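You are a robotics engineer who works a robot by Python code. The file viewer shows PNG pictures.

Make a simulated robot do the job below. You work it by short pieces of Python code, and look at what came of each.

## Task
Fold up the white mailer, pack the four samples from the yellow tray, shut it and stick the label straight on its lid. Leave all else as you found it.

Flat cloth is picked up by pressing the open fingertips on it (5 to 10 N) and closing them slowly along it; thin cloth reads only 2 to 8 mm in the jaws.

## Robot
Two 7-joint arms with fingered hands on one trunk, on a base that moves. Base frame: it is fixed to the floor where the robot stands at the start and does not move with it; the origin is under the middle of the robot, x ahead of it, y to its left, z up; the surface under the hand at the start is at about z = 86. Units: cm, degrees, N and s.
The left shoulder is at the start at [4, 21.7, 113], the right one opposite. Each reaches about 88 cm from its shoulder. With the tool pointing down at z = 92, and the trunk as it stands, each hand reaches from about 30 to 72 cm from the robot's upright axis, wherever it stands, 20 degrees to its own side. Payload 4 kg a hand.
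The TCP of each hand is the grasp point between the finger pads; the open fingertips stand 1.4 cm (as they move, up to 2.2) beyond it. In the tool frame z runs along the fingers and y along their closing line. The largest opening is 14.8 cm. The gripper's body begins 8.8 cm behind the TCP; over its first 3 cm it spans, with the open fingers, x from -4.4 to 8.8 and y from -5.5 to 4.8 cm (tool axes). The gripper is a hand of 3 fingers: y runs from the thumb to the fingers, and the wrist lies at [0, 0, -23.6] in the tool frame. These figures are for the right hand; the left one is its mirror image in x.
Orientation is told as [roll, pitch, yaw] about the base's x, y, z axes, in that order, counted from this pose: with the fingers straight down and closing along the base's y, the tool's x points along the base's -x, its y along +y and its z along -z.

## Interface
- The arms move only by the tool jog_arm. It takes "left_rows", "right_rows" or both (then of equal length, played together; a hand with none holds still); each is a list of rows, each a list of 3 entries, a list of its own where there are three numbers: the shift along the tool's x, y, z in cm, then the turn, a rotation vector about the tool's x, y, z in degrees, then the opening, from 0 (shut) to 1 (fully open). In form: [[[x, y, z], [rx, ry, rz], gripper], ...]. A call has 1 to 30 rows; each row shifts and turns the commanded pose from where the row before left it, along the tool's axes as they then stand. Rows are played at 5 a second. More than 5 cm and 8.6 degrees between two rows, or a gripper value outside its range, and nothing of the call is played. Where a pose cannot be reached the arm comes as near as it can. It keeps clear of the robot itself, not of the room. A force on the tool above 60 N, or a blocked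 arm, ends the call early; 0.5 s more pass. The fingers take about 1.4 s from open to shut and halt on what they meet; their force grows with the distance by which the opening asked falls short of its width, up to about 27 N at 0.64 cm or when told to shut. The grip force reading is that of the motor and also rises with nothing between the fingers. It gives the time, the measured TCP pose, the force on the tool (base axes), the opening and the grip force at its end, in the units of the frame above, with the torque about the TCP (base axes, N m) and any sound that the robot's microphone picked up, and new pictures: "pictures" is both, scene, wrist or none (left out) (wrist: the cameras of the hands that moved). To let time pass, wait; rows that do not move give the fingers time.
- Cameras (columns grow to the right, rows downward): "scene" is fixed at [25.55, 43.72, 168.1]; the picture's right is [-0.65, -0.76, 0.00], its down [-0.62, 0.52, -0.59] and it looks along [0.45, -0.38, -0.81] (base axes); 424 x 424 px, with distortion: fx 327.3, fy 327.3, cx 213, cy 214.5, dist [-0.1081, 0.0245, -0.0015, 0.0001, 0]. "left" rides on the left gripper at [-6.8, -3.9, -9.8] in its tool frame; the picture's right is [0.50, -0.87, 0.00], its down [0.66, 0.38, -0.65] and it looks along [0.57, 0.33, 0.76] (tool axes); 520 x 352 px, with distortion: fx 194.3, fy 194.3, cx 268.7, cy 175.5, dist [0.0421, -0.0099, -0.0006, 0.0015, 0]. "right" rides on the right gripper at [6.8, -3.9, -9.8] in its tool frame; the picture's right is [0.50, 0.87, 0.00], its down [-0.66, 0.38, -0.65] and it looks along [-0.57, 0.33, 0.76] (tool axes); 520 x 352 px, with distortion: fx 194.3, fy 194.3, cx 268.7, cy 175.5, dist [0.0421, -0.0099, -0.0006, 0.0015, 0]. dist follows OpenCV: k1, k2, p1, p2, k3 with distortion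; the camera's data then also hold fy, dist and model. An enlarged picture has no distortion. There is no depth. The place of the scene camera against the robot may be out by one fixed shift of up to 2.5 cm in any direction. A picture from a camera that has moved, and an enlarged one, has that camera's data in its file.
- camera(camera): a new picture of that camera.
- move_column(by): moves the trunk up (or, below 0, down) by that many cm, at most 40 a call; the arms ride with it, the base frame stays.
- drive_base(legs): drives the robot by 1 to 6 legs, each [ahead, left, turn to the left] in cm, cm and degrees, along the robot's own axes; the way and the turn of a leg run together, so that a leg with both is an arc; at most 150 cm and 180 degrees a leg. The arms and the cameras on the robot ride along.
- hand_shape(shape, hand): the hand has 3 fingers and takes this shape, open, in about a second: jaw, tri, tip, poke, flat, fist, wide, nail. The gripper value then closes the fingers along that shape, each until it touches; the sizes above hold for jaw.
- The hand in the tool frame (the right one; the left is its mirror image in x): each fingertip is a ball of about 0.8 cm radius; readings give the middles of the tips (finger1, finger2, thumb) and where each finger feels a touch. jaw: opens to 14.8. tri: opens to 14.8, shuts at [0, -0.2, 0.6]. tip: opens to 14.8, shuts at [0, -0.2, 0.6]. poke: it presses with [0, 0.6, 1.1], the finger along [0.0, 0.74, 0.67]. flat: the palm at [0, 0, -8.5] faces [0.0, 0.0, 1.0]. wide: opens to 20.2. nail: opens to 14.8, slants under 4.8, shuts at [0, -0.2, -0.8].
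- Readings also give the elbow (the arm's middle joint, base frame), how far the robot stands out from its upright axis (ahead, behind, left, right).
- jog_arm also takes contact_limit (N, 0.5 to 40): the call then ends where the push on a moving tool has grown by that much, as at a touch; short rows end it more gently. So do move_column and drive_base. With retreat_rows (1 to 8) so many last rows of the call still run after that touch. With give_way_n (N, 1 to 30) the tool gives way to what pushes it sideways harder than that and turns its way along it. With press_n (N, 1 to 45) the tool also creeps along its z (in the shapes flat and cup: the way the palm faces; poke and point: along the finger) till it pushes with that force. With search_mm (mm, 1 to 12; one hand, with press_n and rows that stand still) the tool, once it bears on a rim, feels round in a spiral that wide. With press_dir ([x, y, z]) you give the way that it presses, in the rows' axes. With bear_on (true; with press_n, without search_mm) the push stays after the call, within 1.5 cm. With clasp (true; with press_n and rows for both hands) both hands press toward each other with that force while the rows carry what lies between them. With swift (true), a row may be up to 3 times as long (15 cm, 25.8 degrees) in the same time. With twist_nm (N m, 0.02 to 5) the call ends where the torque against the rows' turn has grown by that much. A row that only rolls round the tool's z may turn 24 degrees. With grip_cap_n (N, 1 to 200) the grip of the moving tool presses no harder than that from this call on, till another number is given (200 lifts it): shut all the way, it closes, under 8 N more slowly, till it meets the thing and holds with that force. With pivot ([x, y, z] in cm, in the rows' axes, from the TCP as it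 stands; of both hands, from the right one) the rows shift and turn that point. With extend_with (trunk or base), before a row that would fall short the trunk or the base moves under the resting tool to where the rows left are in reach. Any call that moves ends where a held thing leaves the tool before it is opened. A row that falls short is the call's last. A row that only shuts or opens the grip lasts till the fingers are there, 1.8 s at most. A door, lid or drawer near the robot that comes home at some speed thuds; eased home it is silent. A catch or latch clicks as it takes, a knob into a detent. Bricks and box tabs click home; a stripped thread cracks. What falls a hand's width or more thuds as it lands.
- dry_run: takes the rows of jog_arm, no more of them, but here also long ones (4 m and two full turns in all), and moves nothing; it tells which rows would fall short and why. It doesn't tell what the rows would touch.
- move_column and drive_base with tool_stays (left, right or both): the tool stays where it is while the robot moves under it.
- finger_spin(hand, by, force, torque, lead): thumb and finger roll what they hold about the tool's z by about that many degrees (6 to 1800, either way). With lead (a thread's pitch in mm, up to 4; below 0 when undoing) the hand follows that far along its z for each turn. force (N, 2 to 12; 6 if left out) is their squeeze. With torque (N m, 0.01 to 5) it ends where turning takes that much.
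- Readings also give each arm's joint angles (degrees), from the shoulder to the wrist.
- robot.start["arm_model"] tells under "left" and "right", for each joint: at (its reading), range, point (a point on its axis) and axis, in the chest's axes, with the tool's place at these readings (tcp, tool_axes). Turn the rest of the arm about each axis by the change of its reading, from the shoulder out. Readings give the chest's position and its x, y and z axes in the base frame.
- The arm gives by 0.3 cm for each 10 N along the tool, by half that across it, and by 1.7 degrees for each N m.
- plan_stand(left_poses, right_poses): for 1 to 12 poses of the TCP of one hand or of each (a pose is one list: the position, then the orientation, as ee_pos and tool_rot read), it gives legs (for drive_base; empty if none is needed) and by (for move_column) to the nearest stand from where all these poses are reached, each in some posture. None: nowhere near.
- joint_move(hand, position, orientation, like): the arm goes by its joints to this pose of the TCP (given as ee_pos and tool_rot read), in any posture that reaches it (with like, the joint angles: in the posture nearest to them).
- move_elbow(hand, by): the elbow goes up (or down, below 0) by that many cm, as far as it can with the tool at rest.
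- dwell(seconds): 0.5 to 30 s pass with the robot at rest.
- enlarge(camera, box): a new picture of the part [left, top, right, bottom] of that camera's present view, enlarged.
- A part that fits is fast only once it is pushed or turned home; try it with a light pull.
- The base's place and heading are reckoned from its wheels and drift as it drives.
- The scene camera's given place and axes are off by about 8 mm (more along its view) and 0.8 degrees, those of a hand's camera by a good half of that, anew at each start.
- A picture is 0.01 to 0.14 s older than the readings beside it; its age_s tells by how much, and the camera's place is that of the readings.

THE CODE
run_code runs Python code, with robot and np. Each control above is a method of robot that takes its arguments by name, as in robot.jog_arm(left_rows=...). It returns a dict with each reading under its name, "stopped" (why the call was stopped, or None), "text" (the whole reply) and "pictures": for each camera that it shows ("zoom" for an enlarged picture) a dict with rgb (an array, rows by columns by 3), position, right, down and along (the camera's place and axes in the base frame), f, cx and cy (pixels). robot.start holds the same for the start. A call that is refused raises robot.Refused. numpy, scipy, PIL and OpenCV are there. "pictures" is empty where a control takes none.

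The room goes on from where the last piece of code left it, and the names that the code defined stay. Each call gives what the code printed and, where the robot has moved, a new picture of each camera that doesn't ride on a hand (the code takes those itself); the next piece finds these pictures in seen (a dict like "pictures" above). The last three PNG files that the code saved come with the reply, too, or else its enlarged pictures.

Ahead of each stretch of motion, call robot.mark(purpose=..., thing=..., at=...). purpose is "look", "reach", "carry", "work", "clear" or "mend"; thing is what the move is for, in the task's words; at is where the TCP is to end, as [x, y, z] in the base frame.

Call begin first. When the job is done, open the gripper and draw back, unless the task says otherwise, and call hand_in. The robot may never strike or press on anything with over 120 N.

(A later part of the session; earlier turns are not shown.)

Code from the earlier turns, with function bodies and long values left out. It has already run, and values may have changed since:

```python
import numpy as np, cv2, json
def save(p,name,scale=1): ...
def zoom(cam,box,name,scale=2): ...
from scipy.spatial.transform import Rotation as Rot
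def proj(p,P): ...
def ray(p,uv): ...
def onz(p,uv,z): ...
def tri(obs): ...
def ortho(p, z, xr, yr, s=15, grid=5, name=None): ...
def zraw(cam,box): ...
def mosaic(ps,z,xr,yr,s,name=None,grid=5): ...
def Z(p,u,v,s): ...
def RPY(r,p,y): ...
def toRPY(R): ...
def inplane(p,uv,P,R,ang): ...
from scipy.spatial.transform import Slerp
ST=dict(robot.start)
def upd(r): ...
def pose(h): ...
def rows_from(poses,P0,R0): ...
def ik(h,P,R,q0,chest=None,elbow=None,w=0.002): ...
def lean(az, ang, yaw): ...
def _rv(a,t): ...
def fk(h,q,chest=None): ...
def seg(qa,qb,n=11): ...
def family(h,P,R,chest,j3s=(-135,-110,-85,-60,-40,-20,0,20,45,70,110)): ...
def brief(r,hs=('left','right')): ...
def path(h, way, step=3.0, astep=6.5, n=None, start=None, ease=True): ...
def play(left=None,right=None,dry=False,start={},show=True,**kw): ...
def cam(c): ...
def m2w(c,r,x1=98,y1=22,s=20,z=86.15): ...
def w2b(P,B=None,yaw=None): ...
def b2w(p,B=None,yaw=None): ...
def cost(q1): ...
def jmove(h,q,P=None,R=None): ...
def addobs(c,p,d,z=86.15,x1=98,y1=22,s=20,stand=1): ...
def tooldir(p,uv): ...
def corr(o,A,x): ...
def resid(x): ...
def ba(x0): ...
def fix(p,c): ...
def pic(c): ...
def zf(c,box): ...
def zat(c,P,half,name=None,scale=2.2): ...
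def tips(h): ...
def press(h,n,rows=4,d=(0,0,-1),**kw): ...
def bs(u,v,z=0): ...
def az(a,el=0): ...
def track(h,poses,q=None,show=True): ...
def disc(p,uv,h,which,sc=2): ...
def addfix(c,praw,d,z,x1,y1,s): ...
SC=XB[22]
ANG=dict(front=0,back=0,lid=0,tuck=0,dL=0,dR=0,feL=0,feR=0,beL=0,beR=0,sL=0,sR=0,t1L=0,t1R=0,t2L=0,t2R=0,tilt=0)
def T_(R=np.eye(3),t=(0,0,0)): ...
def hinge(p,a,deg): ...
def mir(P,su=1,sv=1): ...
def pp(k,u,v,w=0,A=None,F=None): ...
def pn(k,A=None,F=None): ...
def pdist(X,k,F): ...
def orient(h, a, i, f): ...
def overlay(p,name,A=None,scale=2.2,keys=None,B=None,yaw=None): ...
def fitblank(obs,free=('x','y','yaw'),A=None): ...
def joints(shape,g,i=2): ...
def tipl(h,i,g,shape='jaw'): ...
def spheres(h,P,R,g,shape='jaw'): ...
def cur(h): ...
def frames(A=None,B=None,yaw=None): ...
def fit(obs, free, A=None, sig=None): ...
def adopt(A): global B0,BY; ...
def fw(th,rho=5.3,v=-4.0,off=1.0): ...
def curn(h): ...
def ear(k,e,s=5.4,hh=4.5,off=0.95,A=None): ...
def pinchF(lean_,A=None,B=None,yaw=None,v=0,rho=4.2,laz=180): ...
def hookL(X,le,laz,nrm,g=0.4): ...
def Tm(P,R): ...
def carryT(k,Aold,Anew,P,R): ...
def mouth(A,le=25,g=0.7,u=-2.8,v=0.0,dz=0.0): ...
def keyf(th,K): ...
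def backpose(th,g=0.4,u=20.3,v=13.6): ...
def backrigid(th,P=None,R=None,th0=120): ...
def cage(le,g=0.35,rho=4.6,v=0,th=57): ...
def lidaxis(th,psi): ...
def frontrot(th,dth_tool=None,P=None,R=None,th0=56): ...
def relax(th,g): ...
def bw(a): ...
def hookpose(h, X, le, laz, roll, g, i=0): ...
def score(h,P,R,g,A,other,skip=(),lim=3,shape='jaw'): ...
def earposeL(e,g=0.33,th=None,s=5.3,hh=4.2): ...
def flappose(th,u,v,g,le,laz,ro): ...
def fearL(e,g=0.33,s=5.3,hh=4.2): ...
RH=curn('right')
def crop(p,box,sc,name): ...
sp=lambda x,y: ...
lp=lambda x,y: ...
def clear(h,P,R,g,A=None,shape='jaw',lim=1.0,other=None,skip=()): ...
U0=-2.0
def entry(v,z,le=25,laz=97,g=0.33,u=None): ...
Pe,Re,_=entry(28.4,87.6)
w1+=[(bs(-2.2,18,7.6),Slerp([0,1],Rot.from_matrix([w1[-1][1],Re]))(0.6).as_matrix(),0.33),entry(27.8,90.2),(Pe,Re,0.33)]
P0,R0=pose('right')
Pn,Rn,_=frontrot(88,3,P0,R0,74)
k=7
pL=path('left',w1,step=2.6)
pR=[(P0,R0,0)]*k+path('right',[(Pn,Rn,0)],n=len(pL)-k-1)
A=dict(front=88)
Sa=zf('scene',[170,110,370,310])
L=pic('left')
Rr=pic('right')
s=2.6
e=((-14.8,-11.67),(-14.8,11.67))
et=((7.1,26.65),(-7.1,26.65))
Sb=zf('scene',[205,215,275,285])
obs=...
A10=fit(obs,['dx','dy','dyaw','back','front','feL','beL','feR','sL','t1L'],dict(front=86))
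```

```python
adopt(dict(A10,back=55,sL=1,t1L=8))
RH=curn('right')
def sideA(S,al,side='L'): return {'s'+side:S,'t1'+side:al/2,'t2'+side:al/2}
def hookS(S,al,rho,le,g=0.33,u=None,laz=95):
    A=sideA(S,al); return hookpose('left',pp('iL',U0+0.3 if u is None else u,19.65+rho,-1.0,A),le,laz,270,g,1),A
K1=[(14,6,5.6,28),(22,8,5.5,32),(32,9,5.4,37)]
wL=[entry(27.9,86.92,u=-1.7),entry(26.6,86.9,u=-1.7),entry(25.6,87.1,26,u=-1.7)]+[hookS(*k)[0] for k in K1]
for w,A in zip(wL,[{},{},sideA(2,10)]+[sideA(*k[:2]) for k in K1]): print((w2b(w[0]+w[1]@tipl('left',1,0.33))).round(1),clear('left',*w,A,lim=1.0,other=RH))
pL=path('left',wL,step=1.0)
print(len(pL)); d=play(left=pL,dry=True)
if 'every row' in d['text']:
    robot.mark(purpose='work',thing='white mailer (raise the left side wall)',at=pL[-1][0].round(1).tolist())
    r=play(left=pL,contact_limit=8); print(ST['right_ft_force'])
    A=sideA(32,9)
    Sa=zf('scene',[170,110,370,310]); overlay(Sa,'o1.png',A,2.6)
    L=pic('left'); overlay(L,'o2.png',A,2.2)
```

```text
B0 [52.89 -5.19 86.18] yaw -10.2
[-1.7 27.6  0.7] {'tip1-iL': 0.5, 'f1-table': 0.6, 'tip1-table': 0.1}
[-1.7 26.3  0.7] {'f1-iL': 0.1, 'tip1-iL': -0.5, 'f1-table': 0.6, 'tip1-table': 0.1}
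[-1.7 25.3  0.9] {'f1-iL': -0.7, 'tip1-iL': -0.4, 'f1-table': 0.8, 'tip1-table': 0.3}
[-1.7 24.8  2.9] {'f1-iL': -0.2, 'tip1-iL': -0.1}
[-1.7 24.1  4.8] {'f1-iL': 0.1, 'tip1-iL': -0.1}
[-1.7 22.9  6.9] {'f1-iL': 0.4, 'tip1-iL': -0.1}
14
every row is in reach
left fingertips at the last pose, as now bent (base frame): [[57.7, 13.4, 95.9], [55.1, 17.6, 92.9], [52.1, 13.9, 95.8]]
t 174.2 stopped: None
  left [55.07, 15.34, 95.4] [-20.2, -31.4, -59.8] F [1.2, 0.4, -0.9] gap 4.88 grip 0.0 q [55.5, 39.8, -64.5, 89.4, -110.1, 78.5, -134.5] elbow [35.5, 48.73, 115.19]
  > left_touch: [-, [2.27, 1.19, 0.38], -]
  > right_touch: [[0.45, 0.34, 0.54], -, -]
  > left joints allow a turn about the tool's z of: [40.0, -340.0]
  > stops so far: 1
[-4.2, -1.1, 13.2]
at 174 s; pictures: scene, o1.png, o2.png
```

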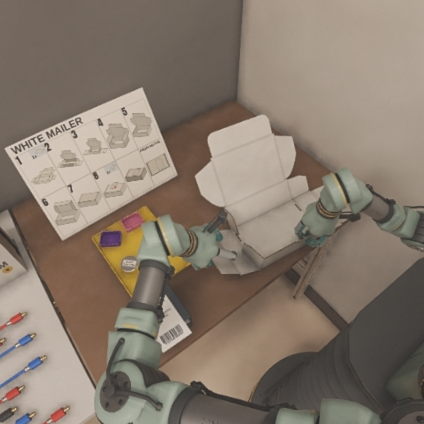

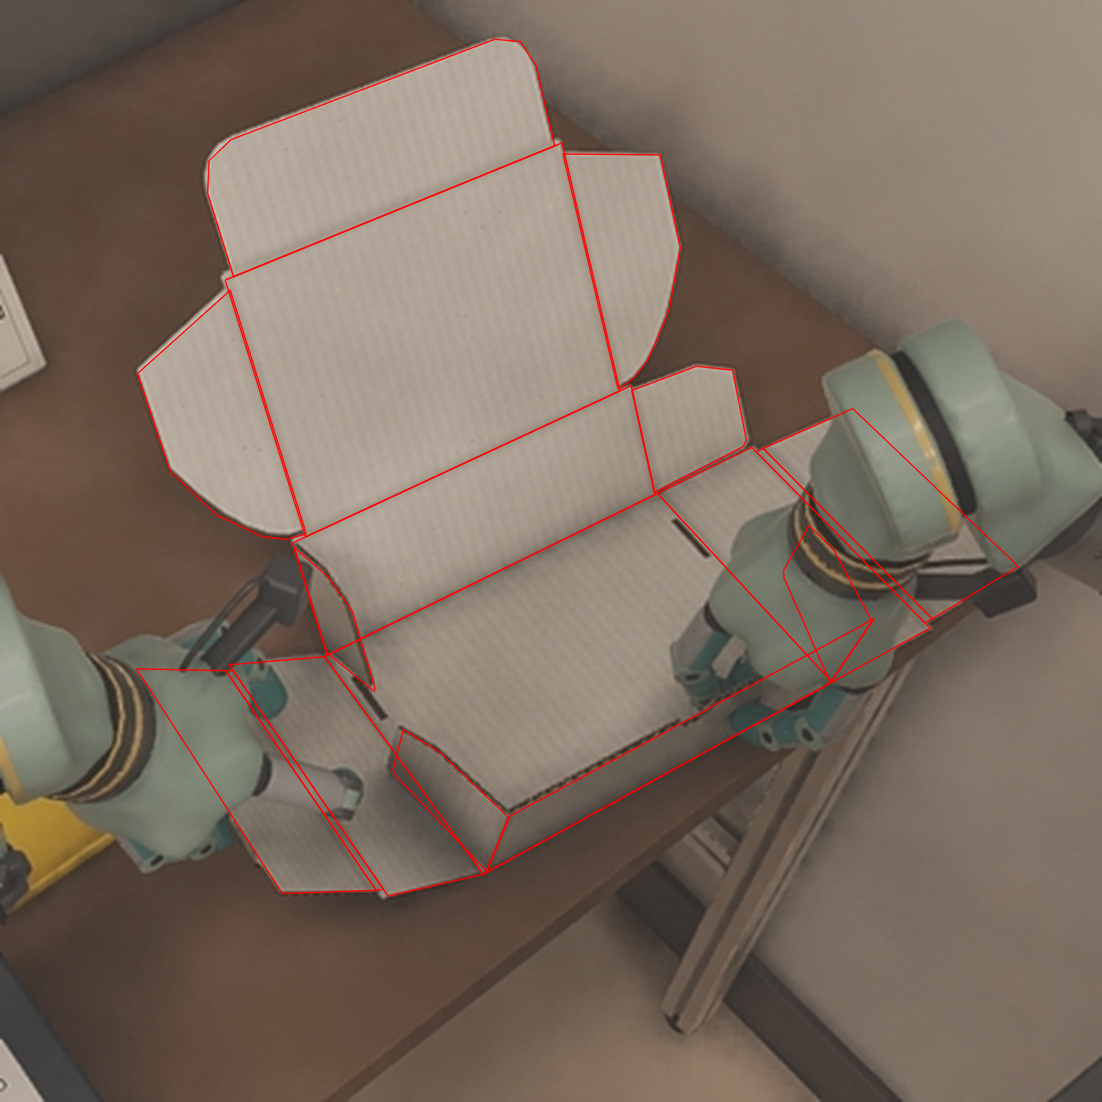

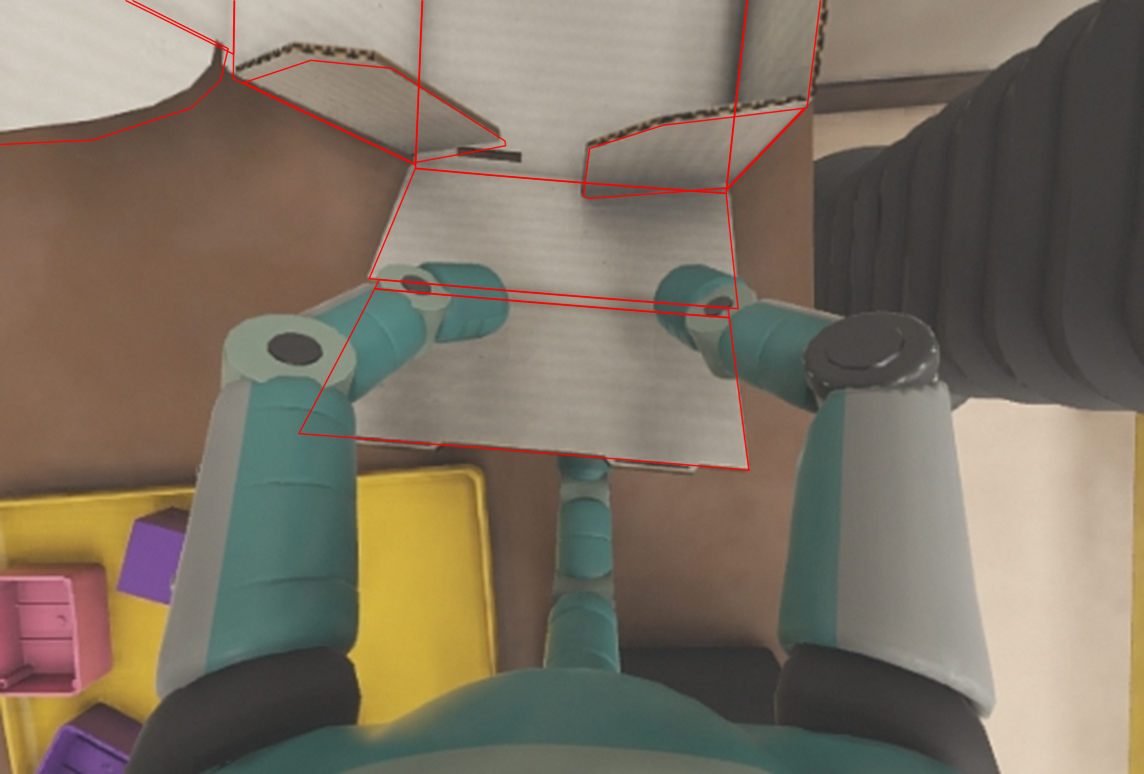

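```python
K2=[(45,10,5.4,41),(60,10,5.3,45),(75,10,5.3,48),(88,12,5.3,48),(92,25,5.3,46),(93,40,5.3,43)]
wL=[hookS(*k)[0] for k in K2]
for w,k in zip(wL,K2): print((w2b(w[0]+w[1]@tipl('left',1,0.33))).round(1),clear('left',*w,sideA(*k[:2]),lim=1.5,other=RH))
pL=path('left',wL,step=1.7)
print(len(pL)); d=play(left=pL,dry=True)
if 'every row' in d['text']:
    robot.mark(purpose='work',thing='white mailer (raise the left side wall and roll it over)',at=pL[-1][0].round(1).tolist())
    r=play(left=pL); print(ST['right_ft_force'])
    A=dict(sideA(93,40),feL=92,beL=92)
    Sa=zf('scene',[170,110,370,310]); overlay(Sa,'o1.png',A,2.6)
    L=pic('left'); overlay(L,'o2.png',A,2.2)
    Rr=pic('right'); overlay(Rr,'o3.png',A,2.2)
```

```text
[-1.7 21.   9.3] {'f1-iL': 0.7, 'tip1-iL': -0.1}
[-1.7 18.3 11.3] {'f1-iL': 0.9, 'tip1-iL': -0.1}
[-1.7 15.1 12.7] {'f1-iL': 1.0, 'tip1-iL': -0.1}
[-1.7 12.  13.1] {'f1-iL': 1.0, 'tip1-iL': -0.1}
[-1.7  9.8 12.9] {'f1-iL': 0.9, 'tip1-iL': -0.1}
[-1.7  8.2 12.2] {'f1-iL': 0.8, 'tip1-iL': -0.1}
14
every row is in reach
left fingertips at the last pose, as now bent (base frame): [[55.2, -0.6, 101.7], [52.6, 3.1, 98.4], [49.6, -0.1, 101.7]]
t 177.5 stopped: None
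  left [52.45, 1.4, 101.21] [-24.8, -36.1, -57.1] F [0.3, 2.5, 0.6] gap 4.89 grip 0.1 q [58.7, 26.8, -64.2, 94.7, -116.2, 76.4, -115.4] elbow [39.26, 40.97, 114.58]
  > left_touch: [-, [2.96, 1.22, 1.44], -]
  > right_touch: [[0.46, 0.35, 0.56], -, -]
  > left joints allow a turn about the tool's z of: [60.0, -320.0]
  > stops so far: 1
[-2.2, 0.1, 12.5]
at 177 s; pictures: scene, o1.png, o2.png, o3.png
```

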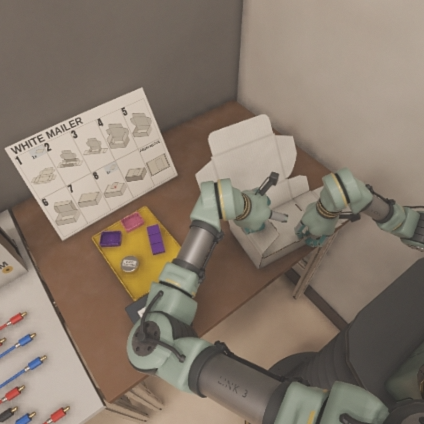

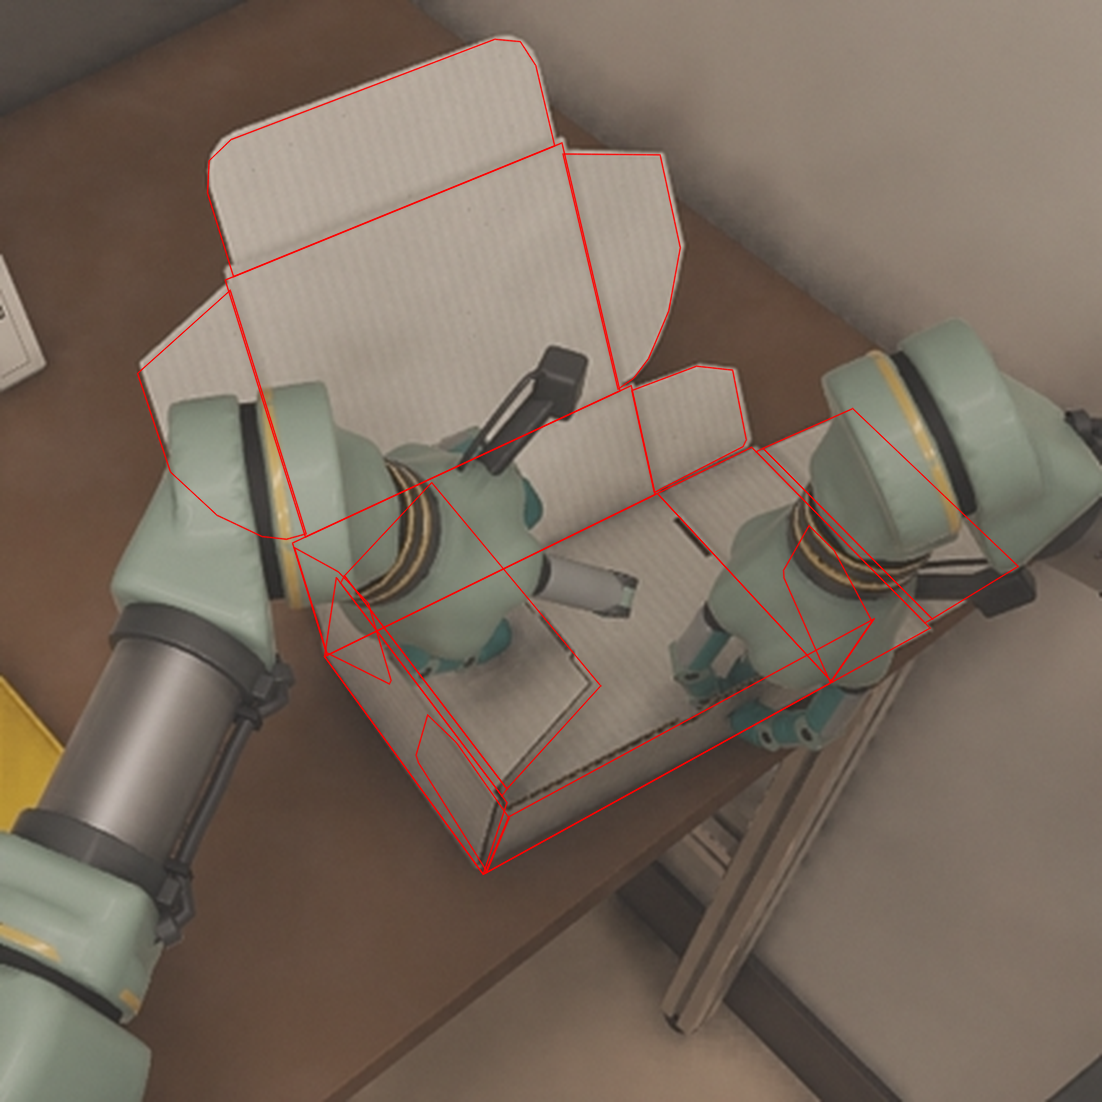

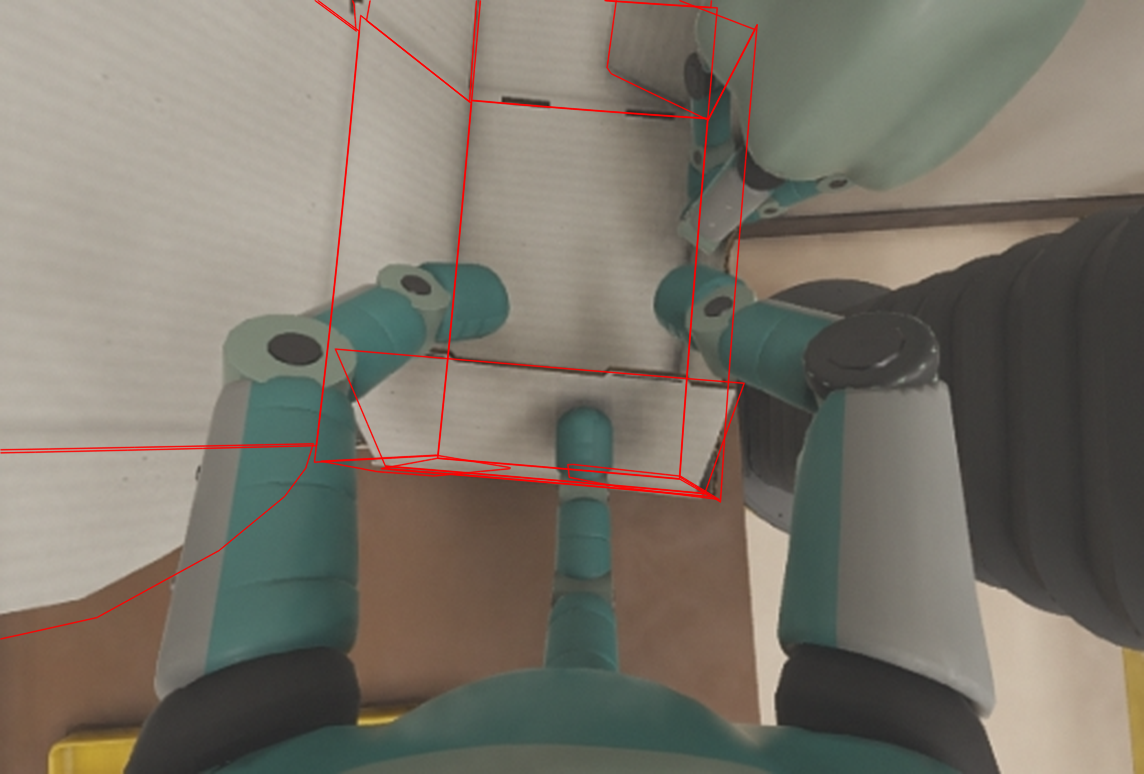

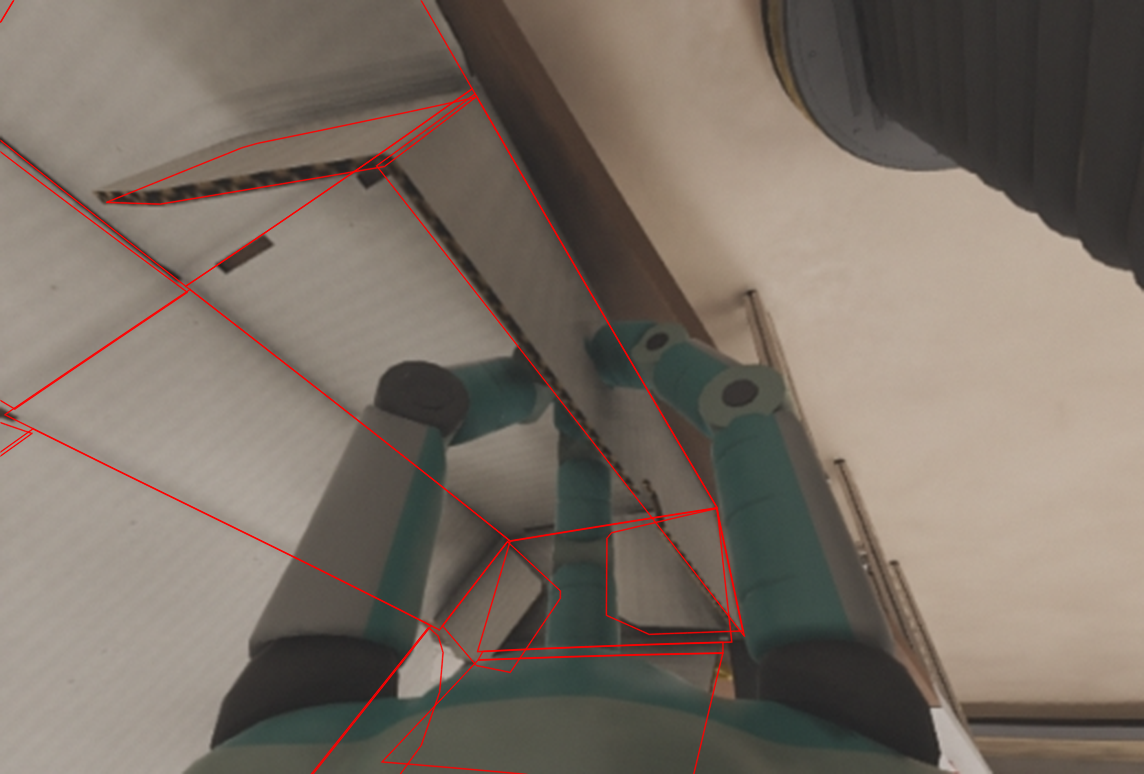

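```python
Rz=zf('right',[170,220,350,342]); save(Rz,'o1.png',2.2); overlay(Rz,'o2.png',dict(sideA(91,43),feL=92,beL=110),2.2,keys=['back','beL','feL','sL','iL','base'])
```

```text
at 177 s; pictures: o1.png, o2.png
```

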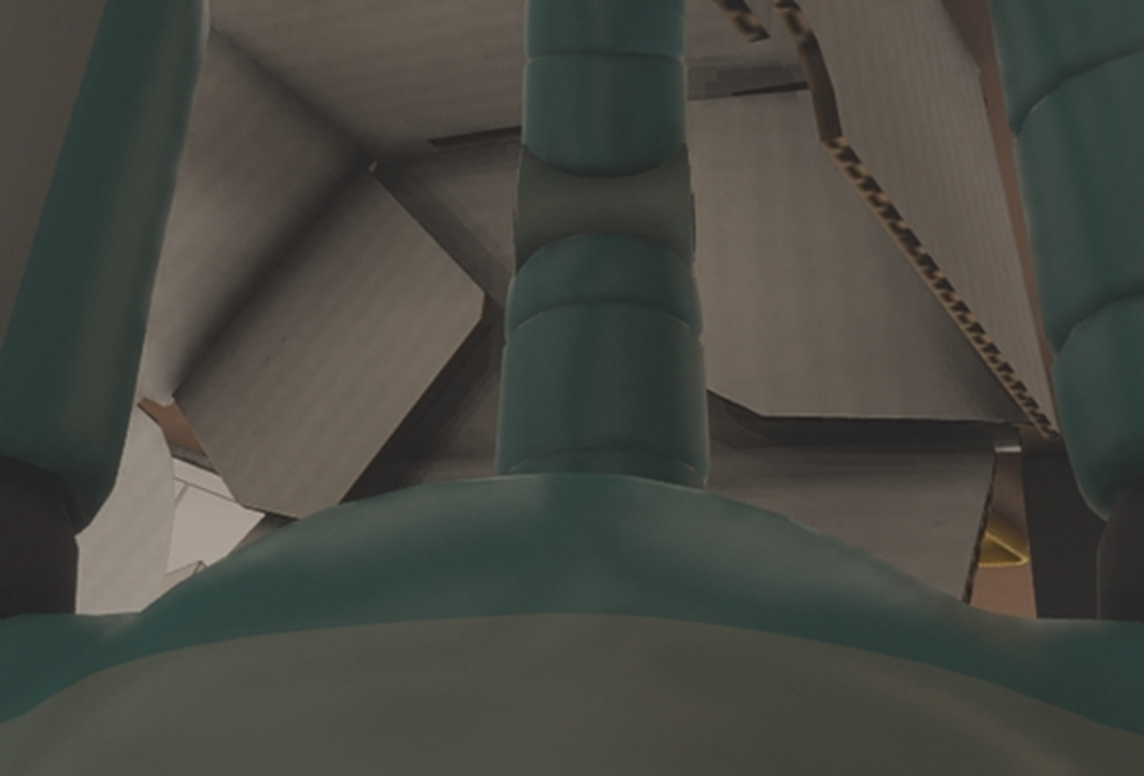

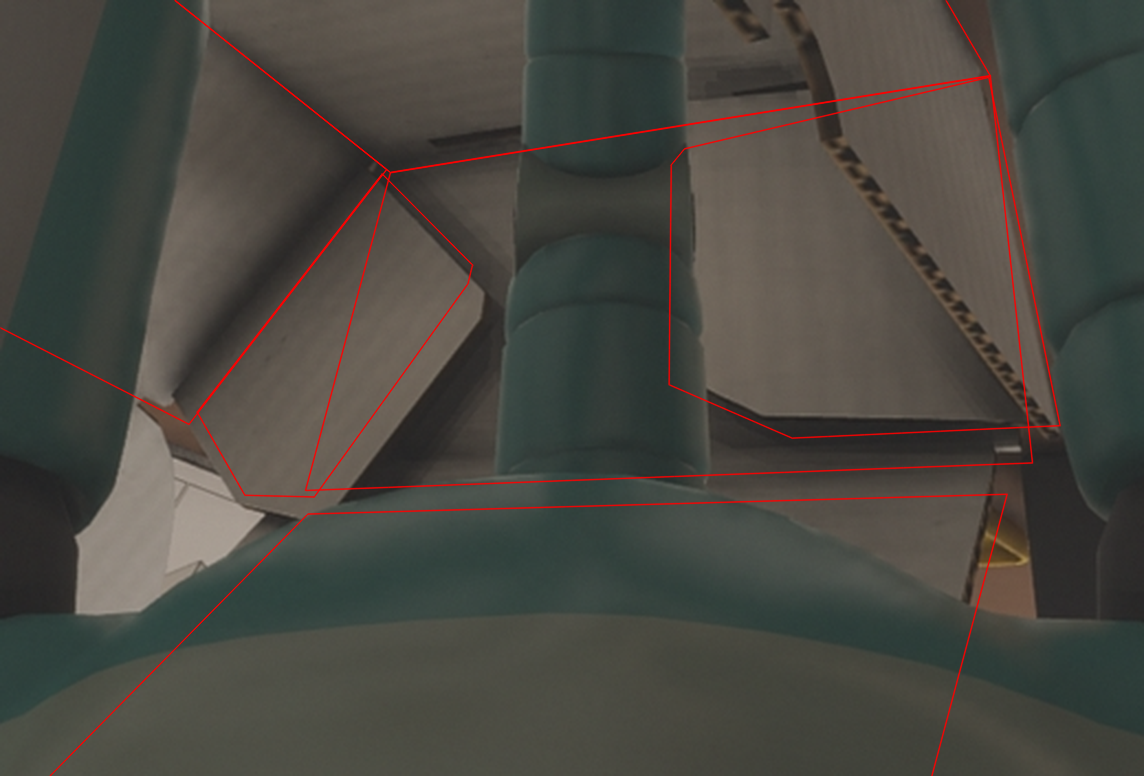

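```python
RH=curn('right')
for al,le,u in((60,38,-1.5),(75,33,-1.0),(90,28,-0.5),(100,24,0),(110,20,0)):
  for g in(0.33,0.2):
    w,A=hookS(91,al,5.1,le,g=g,u=u); A.update(back=75,beL=100,feL=92)
    print(al,g,w2b(w[0]).round(1),clear('left',*w,A,lim=2,other=RH))
```

```text
60 0.33 [-1.3  5.2 13.5] {'f1-iL': 0.6, 'tip1-iL': -0.1}
60 0.2 [-1.4  5.9 12.9] {'f0-iL': 1.8, 'tip0-iL': 1.1, 'f1-iL': 0.5, 'tip1-iL': -0.1, 'f2-iL': 1.9, 'tip2-iL': 1.2}
75 0.33 [-0.8  4.2 12.1] {'f1-iL': 0.5, 'tip1-iL': -0.1, 'f2-hand': 1.4, 'tip2-hand': 1.6}
75 0.2 [-0.9  5.  11.6] {'tip0-iL': 1.4, 'f1-iL': 0.3, 'tip1-iL': -0.1, 'tip2-iL': 1.5}
90 0.33 [-0.3  3.5 10.6] {'f1-iL': 0.3, 'tip1-iL': -0.1, 'f2-hand': 0.7, 'tip2-hand': 1.1}
90 0.2 [-0.3  4.4 10.1] {'tip0-iL': 1.7, 'f1-iL': 0.2, 'tip1-iL': -0.1, 'tip2-iL': 1.9, 'f2-hand': 1.6}
100 0.33 [0.2 3.3 9.5] {'f1-iL': 0.2, 'tip1-iL': -0.1, 'f2-hand': 0.6, 'tip2-hand': 1.2}
100 0.2 [0.2 4.2 9.1] {'f1-tL': 1.7, 'tip0-iL': 1.9, 'f1-iL': 0.0, 'tip1-iL': -0.1, 'f2-hand': 1.5}
110 0.33 [0.2 3.2 8.3] {'f1-tL': 1.8, 'f1-iL': 0.1, 'tip1-iL': -0.1, 'f2-hand': 0.2, 'tip2-hand': 1.0}
110 0.2 [0.2 4.1 8. ] {'f1-sL': 1.9, 'f1-tL': 1.3, 'f1-iL': -0.1, 'tip1-iL': -0.1, 'f2-hand': 1.1}
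at 177 s; pictures: none, as the robot has not moved
```

```python
def upose(h,X,le,g,ref,sd=1,iS=1,tw=0):
    # hand leaning outward by le (may be negative); single finger iS on the outer side; ref 'F' or 'pair' is put at X
    a=bw([0,sd*np.sin(np.radians(le)),np.cos(np.radians(le))]); f=bw([0,sd*np.cos(np.radians(le)),-np.sin(np.radians(le))])
    R=orient(h,a,iS,f)
    if tw: R=_rv(bw([0,1,0]),np.radians(tw))@R
    o=tipl(h,iS,g) if ref=='F' else sum(tipl(h,i,g) for i in range(3) if i!=iS)/2
    return X-R@o,R,g
def innerX(S,al,rho,u,off=1.0,side='L'):
    sd=1 if side=='L' else -1
    return pp('i'+side,u,sd*(19.65+rho),-off,sideA(S,al,side))
K3=[(50,4.4,47,0.28,-1.3),(60,3.8,42,0.19,-0.8),(75,3.5,26,0.12,-0.1),(87,3.4,6,0.12,0.3)]
wL=[upose('left',innerX(91,al,rho,u,1.08),le,g,'F') for al,rho,le,g,u in K3]
for w,k in zip(wL,K3): print(k,w2b(w[0]).round(1),clear('left',*w,dict(sideA(91,k[0]),back=np.interp(k[0],[42,87],[55,80]),beL=100,feL=92),lim=1.5,other=RH))
def pairpose(al,rho,vF,le,u=0.3,S=90,h='left',side='L',iS=1,off=1.0):
    sd=1 if side=='L' else -1
    X=innerX(S,al,rho,u,off,side); D=(vF-abs(w2b(X)[1])/SC)*SC/np.cos(np.radians(le)); g=max((D/1.5-0.8)/7.4,0)
    return upose(h,X,le,g,'pair',sd,iS)
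K4=[(90,5.9,9.5,-4),(91,5.9,13.9,-4),(112,5.6,13.8,-1),(135,5.2,13.2,0),(158,4.9,12.9,0),(176,4.7,12.85,0)]
w4=[pairpose(*k) for k in K4]
for w,k in zip(w4,K4): print(k,w2b(w[0]).round(1),round(w[2],2),clear('left',*w,dict(sideA(90,k[0]),back=84,beL=91,feL=91),lim=1.5,other=RH))
track('left',wL+w4)
d=play(left=path('left',wL+w4,step=2.5),dry=True)
```

```text
(50, 4.4, 47, 0.28, -1.3) [-1.3  7.1 13.8] {'tip0-iL': 1.4, 'f1-iL': 0.7, 'tip1-iL': -0.0, 'tip2-iL': 1.4}
(60, 3.8, 42, 0.19, -0.8) [-0.8  7.3 12.4] {'tip0-iL': 0.7, 'f1-iL': 0.5, 'tip1-iL': -0.0, 'tip2-iL': 0.7}
(75, 3.5, 26, 0.12, -0.1) [-0.1  6.9 10.8] {'f0-iL': 1.2, 'tip0-iL': 0.5, 'f1-iL': 0.4, 'tip1-iL': -0.0, 'f2-iL': 1.2, 'tip2-iL': 0.5}
(87, 3.4, 6, 0.12, 0.3) [0.3 6.2 9.6] {'f0-iL': 0.8, 'tip0-iL': 0.2, 'f1-iL': 0.6, 'tip1-iL': -0.0, 'f2-iL': 0.8, 'tip2-iL': 0.2}
(90, 5.9, 9.5, -4) [0.3 6.7 9.3] 0.25 {'tip1-tL': 1.4, 'f0-iL': 0.7, 'tip0-iL': -0.1, 'f1-iL': 1.0, 'tip1-iL': 0.2, 'f2-iL': 0.7, 'tip2-iL': -0.1, 'wrist-hand': 0.7}
(91, 5.9, 13.9, -4) [0.3 8.2 9.3] 0.64 {'f0-iL': 0.9, 'tip0-iL': -0.1, 'f2-iL': 0.9, 'tip2-iL': -0.1}
(112, 5.6, 13.8, -1) [0.3 8.4 7. ] 0.61 {'tip1-beL': 1.5, 'f1-sL': 1.2, 'tip1-sL': 0.9, 'f1-tL': 1.3, 'tip1-tL': 1.2, 'f0-iL': 0.9, 'tip0-iL': -0.1, 'f2-iL': 0.9, 'tip2-iL': -0.1}
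(135, 5.2, 13.2, 0) [0.3 8.9 5.1] 0.45 {'tip1-feL': 1.0, 'f1-beL': 1.3, 'tip1-beL': 0.8, 'f1-sL': 0.8, 'tip1-sL': 0.3, 'f0-iL': 0.8, 'tip0-iL': -0.1, 'f2-iL': 0.8, 'tip2-iL': -0.1}
(158, 4.9, 12.9, 0) [0.3 9.9 3.8] 0.29 {'f1-feL': 1.4, 'tip1-feL': 0.8, 'f1-beL': 1.1, 'tip1-beL': 0.5, 'f1-sL': 0.7, 'tip1-sL': 0.0, 'f0-iL': 0.5, 'tip0-iL': -0.1, 'f2-iL': 0.5, 'tip2-iL': -0.1}
(176, 4.7, 12.85, 0) [ 0.3 10.8  3.3] 0.15 {'f1-feL': 1.4, 'tip1-feL': 0.7, 'f2-feL': 1.1, 'tip2-feL': 0.7, 'f0-beL': 1.1, 'tip0-beL': 0.7, 'f1-beL': 1.2, 'tip1-beL': 0.4, 'f0-sL': 1.4, 'tip0-sL': 1.0, 'f1-sL': 0.8, 'tip1-sL': -0.0, 'f2-sL': 1.4, 'tip2-sL': 1.0, 'f0-iL': 0.4, 'tip0-iL': -0.1, 'tip1-iL': 1.0, 'f2-iL': 0.4, 'tip2-iL': -0.1}
    [  57.   26.  -62.   87. -108.   77. -130.] 0.0 [ 39.  41. 113.]
    [  67.   19.  -75.   83. -122.   86. -121.] 0.0 [ 42.  36. 118.]
    [  79.    3.  -95.   71. -132.  102. -118.] 0.0 [ 44.  25. 124.]
    [  76.    7.  -93.   72. -133.   98. -118.] 0.0 [ 44.  28. 122.]
    [  72.   10.  -93.   72. -134.   94. -119.] 0.0 [ 43.  30. 119.]
every row is in reach
left fingertips at the last pose, as now bent (base frame): [[57.6, 3.1, 88.7], [55.6, 8.3, 88.6], [52.1, 4.0, 88.7]]
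at 177 s; pictures: scene
```

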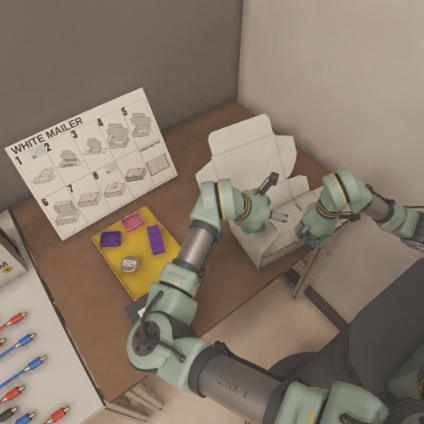

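```python
pL=path('left',wL[:3],step=0.9,astep=4)
robot.mark(purpose='work',thing='white mailer (roll the left inner wall over)',at=pL[-1][0].round(1).tolist())
r=play(left=pL); print(ST['right_ft_force'])
A=dict(sideA(91,75),feL=92,beL=100,back=66)
Sa=zf('scene',[170,110,370,310]); overlay(Sa,'o1.png',A,2.6)
L=pic('left'); overlay(L,'o2.png',A,2.2)
Rz=zf('right',[170,220,350,342]); overlay(Rz,'o3.png',A,2.2,keys=['back','beL','feL','sL','iL','base'])
```

```text
t 180.0 stopped: None
  left [54.13, 1.36, 96.85] [-13.7, -22.4, -67.3] F [0.7, 0.5, 4.8] gap 1.64 grip 0.0 q [67.5, 19.6, -76.5, 84.0, -121.5, 84.3, -119.6] elbow [42.01, 36.15, 117.89]
  > left_touch: [-, [0.95, 0.26, 1.38], [0.52, -1.41, 1.4]]
  > right_touch: [[0.38, 0.32, 0.47], -, -]
  > left joints allow a turn about the tool's z of: [50.0, -320.0]
  > stops so far: 1
[-3.6, -0.5, 13.1]
at 180 s; pictures: scene, o1.png, o2.png, o3.png
```

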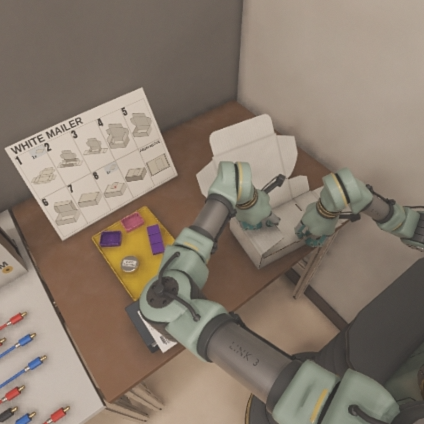

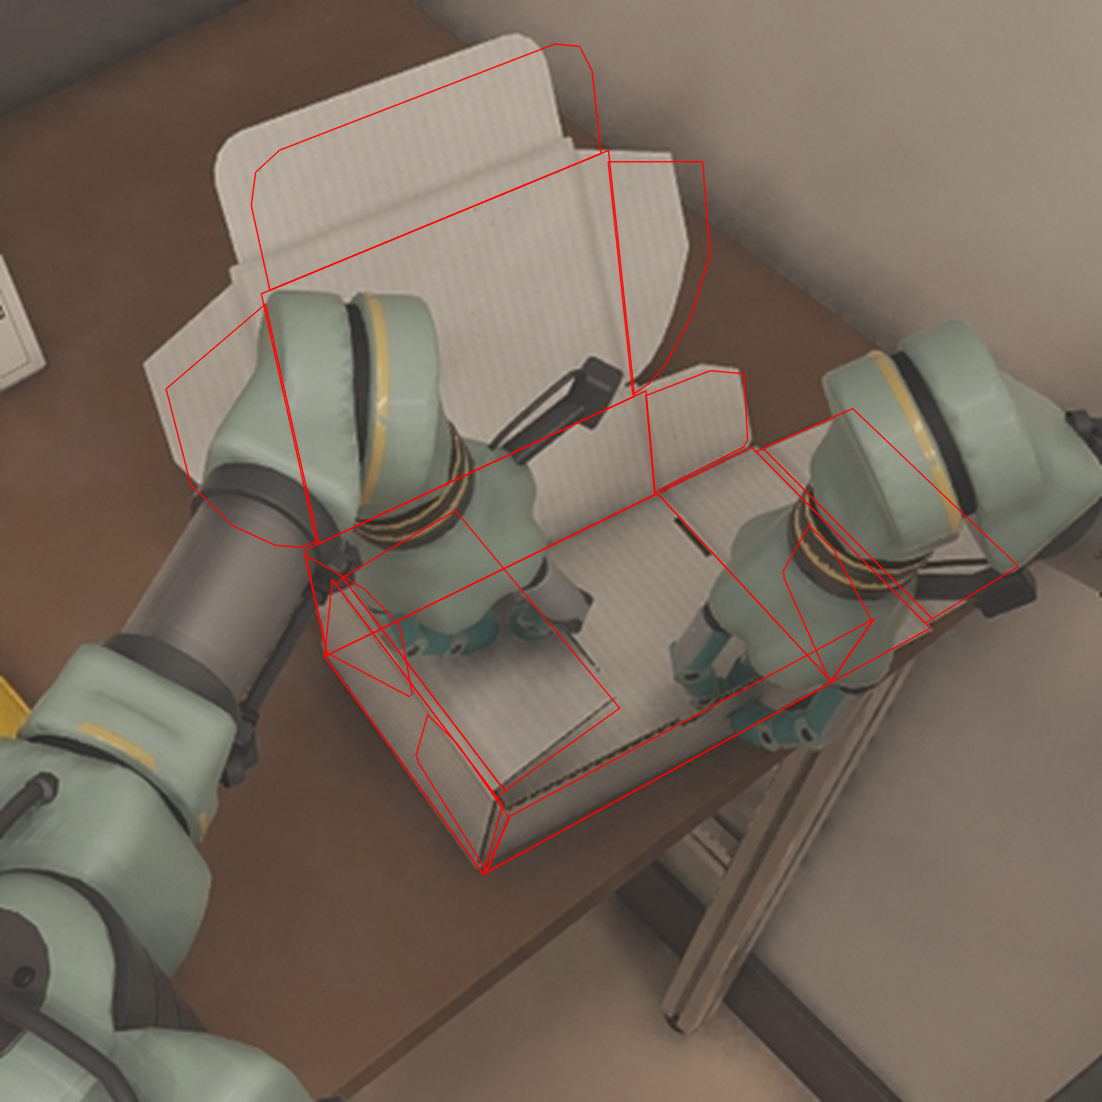

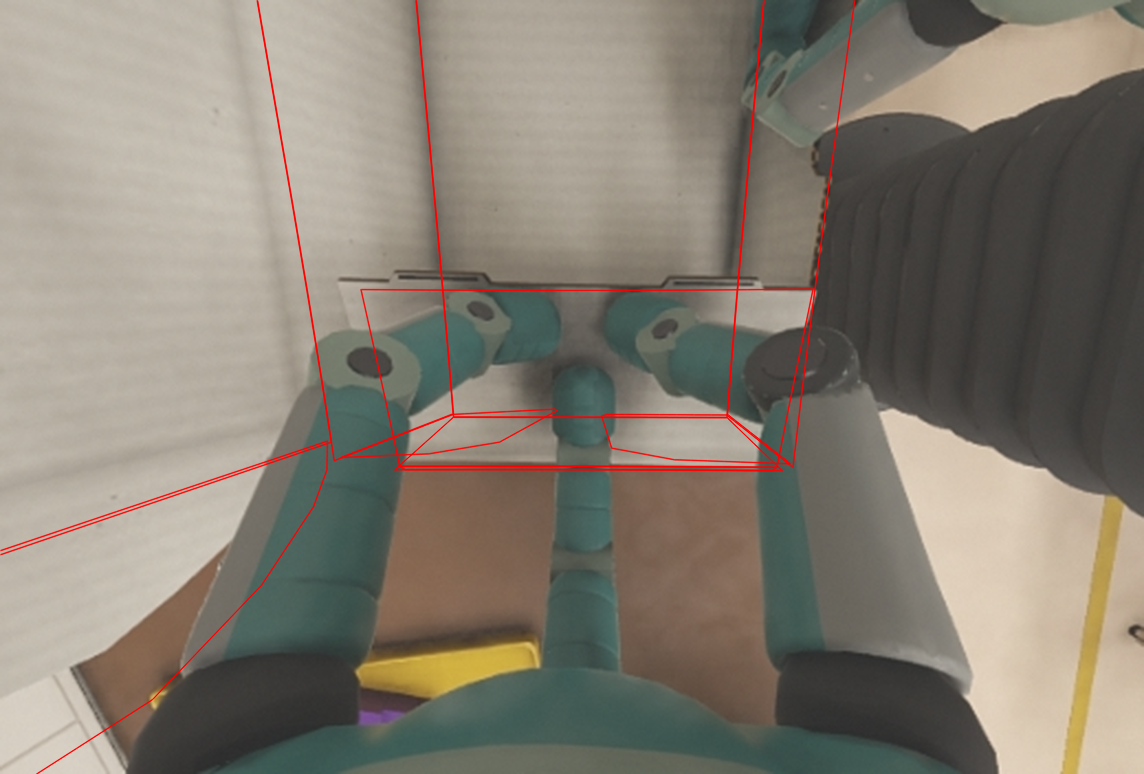

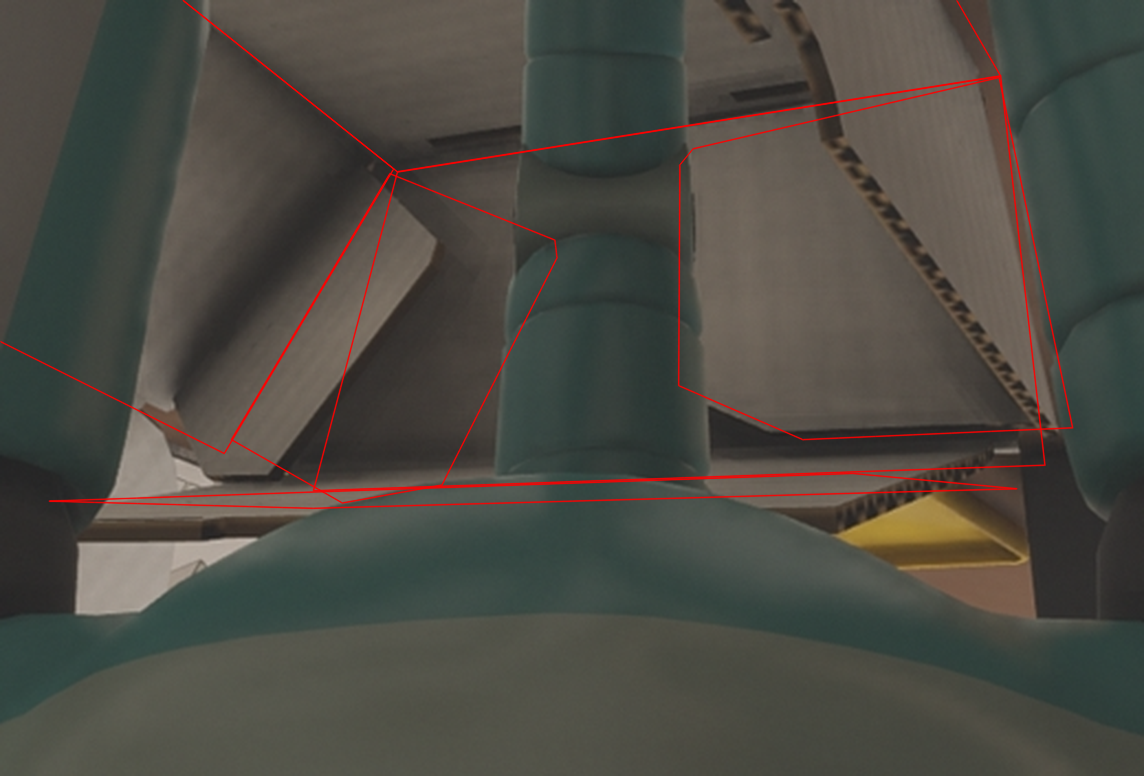

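```python
s=2.6
obs=[(Sa,s,'base',(4.06,-11.25),(693,536)),(Sa,s,'beR',(13.03,-18.82),(739,368)),(Sa,s,'dR',(27.02,-16.95),(671,153)),(Sa,s,'dL',(27.02,16.95),(142,365)),(Sa,s,'lid',(29.8,-10.85),(571,138)),(Sa,s,'lid',(29.8,10.85),(230,267)),
(L,2.2,'iL',(7.1,26.65),(338,278)),(L,2.2,'iL',(-7.1,26.65),(815,287)),(Sa,s,'iL',(-7.1,26.65),(614,699)),(Sa,s,'sL',(-7.8,19.1),(497,795)),
(Rz,2.2,'beL',(8.1,18.5),(440,242)),(Rz,2.2,'beL',(13.03,18.82),(272,476))]
A11=fit(obs,['dx','dy','dyaw','back','lid','sL','t1L','t2L','beL'],dict(sideA(91,75),back=56,beL=120))
adopt(A11); ANG.update(feL=92)
LH=curn('left')
def rake(th,lid,le=28,laz=190,g=0.4,u=26.6,v=-14.3,off=1.05):
    A=dict(back=th,lid=lid); X=pp('dR',u,v,-off,A)
    a=bw(az(laz,90-le)); R=orient('right',a,1,bw([1,0,0]))
    return (X-R@tipl('right',1,g),R,g),A
for th,lid in((57,-1),(66,2),(76,5),(86,7)):
  for le,laz in((20,190),(30,195),(30,215)):
    w,A=rake(th,lid,le,laz); print(th,le,laz,w[0].round(1),clear('right',*w,A,lim=2,other=LH))
```

```text
{'dx': (0.2, 0.0), 'dy': (-0.24, 0.1), 'dyaw': (-1.16, 0.2), 'back': (55.42, 0.7), 'lid': (-1.33, 1.1), 'sL': (91.25, 1.0), 't1L': (42.86, 22.0), 't2L': (27.31, 22.8), 'beL': (114.85, 0.8)} max err 0.15
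B0 [53.09 -5.43 86.18] yaw -11.3
57 20 190 [ 65.2 -22.2 100.4] {'tip0-lid': 1.6, 'tip0-dR': 1.6, 'f1-dR': -0.4, 'tip1-dR': -0.0, 'tip2-dR': 1.4}
57 30 195 [ 65.4 -22.1  99.8] {'f0-lid': 1.9, 'tip0-lid': 1.0, 'f0-dR': 2.0, 'tip0-dR': 1.0, 'f1-dR': -0.6, 'tip1-dR': -0.0, 'f2-dR': 1.5, 'tip2-dR': 0.5}
57 30 215 [ 65.3 -22.  100.1] {'tip0-lid': 1.7, 'tip0-dR': 1.7, 'f1-dR': -0.5, 'tip1-dR': -0.0, 'f2-dR': 1.4, 'tip2-dR': 0.6}
66 20 190 [ 62.2 -21.6 102.2] {'f1-dR': -0.2, 'tip1-dR': -0.0}
66 30 195 [ 62.4 -21.5 101.7] {'tip0-lid': 1.9, 'tip0-dR': 1.9, 'f1-dR': -0.4, 'tip1-dR': -0.0, 'tip2-dR': 1.5}
66 30 215 [ 62.3 -21.4 102. ] {'f1-dR': -0.3, 'tip1-dR': -0.0, 'tip2-dR': 1.7}
76 20 190 [ 58.7 -20.9 103.6] {'f1-dR': 0.0, 'tip1-dR': -0.0}
76 30 195 [ 58.9 -20.8 103. ] {'f1-dR': -0.1, 'tip1-dR': -0.0}
76 30 215 [ 58.8 -20.7 103.3] {'f1-dR': -0.0, 'tip1-dR': -0.0}
86 20 190 [ 55.1 -20.2 104.1] {'f1-dR': 0.3, 'tip1-dR': -0.0}
86 30 195 [ 55.3 -20.1 103.5] {'f1-dR': 0.1, 'tip1-dR': -0.0}
86 30 215 [ 55.3 -20.  103.9] {'f1-dR': 0.2, 'tip1-dR': -0.0}
at 180 s; pictures: none, as the robot has not moved
```

```python
P0,R0=pose('right'); Pc0=P0+[0.15,0,-0.7]
(Pk,Rk,gk),_=rake(56,-1,22,200,off=1.5,u=26.9)
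Rmid=Slerp([0,1],Rot.from_matrix([R0,Rk]))
wR=[(P0+[-0.25,0,0.6],R0,0.22),(P0+[-0.5,-0.2,6.0],Rmid(0.08).as_matrix(),0.35),(bs(2,-11,17.5),Rmid(0.6).as_matrix(),0.4),(Pk+bw([-0.6,0,4.2]),Rk,0.4),(Pk+bw([0.35,0,1.8]),Rk,0.4),(Pk,Rk,0.4)]
pR=path('right',wR,step=2.8,start=(Pc0,R0,0.0))
for w in pR: print(w2b(w[0]).round(1),round(w[2],2),clear('right',*w,dict(front=80),lim=1.0,other=LH))
wR2=[rake(th,lid,22,200,u=u)[0] for th,lid,u in((62,1,26.7),(70,4,26.5),(78,6,26.3),(86,7,26.1))]
pR2=path('right',wR2,step=1.8,start=pR[-1])
track('right',pR+pR2); print(len(pR),len(pR2))
print(clear('left',*pose('left'),0.12,dict(back=86,lid=7,beL=92),lim=3))
d=play(right=pR+pR2,dry=True)
```

```text
[-7.9 -4.2  4.2] 0.1 {'f0-front': 0.7, 'tip0-front': -0.1, 'f1-front': 0.8, 'tip1-front': 0.4, 'tip2-front': 0.6}
[-8.  -4.2  5. ] 0.21 {'tip0-front': 0.7, 'tip1-front': 0.7, 'tip2-front': 1.0}
[-8.1 -4.3  6.4] 0.26 {'tip0-front': 0.9}
[-8.2 -4.4  8.5] 0.3 {}
[-8.2 -4.5 10.5] 0.35 {}
[-7.7 -5.  12.1] 0.36 {}
[-6.3 -6.  13.8] 0.37 {}
[-4.2 -7.4 15.3] 0.38 {}
[-1.6 -9.  16.6] 0.39 {}
[  1.  -10.5  17.4] 0.4 {}
[  3.5 -11.5  17.6] 0.4 {}
[  6.5 -12.3  17.8] 0.4 {}
[  9.5 -13.1  18. ] 0.4 {}
[ 12.1 -13.6  18.1] 0.4 {}
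[ 14.  -13.9  18.1] 0.4 {}
[ 15.2 -14.   18.1] 0.4 {}
[ 16.1 -14.1  17. ] 0.4 {'tip1-dR': 0.7}
[ 16.3 -14.   15.4] 0.4 {'f1-dR': 0.4, 'tip1-dR': -0.3}
[ 16.  -14.   13.9] 0.4 {'f1-dR': -0.3, 'tip1-dR': 0.2, 'tip2-dR': 0.8}
    [ 30.  17. -38. 112. 142. 158.  41.] 0.0 [ 23. -24. 101.]
    [ 44.  26. -42. 119. 156. 164.  65.] 0.0 [ 27. -30. 108.]
    [ 49.  15. -12.  86. 149. 145.  76.] 0.0 [ 32. -25. 110.]
    [ 47.   9.  -4.  81. 147. 134.  83.] 0.0 [ 32. -22. 109.]
    [ 40.  21. -15. 107. 146. 156.  86.] 0.0 [ 27. -28. 107.]
19 9
{'f0-lid': 2.8, 'f1-sL': 2.0, 'f1-tL': 1.4, 'tip1-tL': 2.7, 'f0-iL': 0.7, 'tip0-iL': -0.0, 'f1-iL': 0.2, 'tip1-iL': -0.4, 'f2-iL': 0.6, 'tip2-iL': -0.1}
every row is in reach
right fingertips at the last pose, as now bent (base frame): [[55.3, -19.2, 102.7], [55.9, -20.3, 102.9], [55.0, -20.5, 102.6]]
at 180 s; pictures: scene
```

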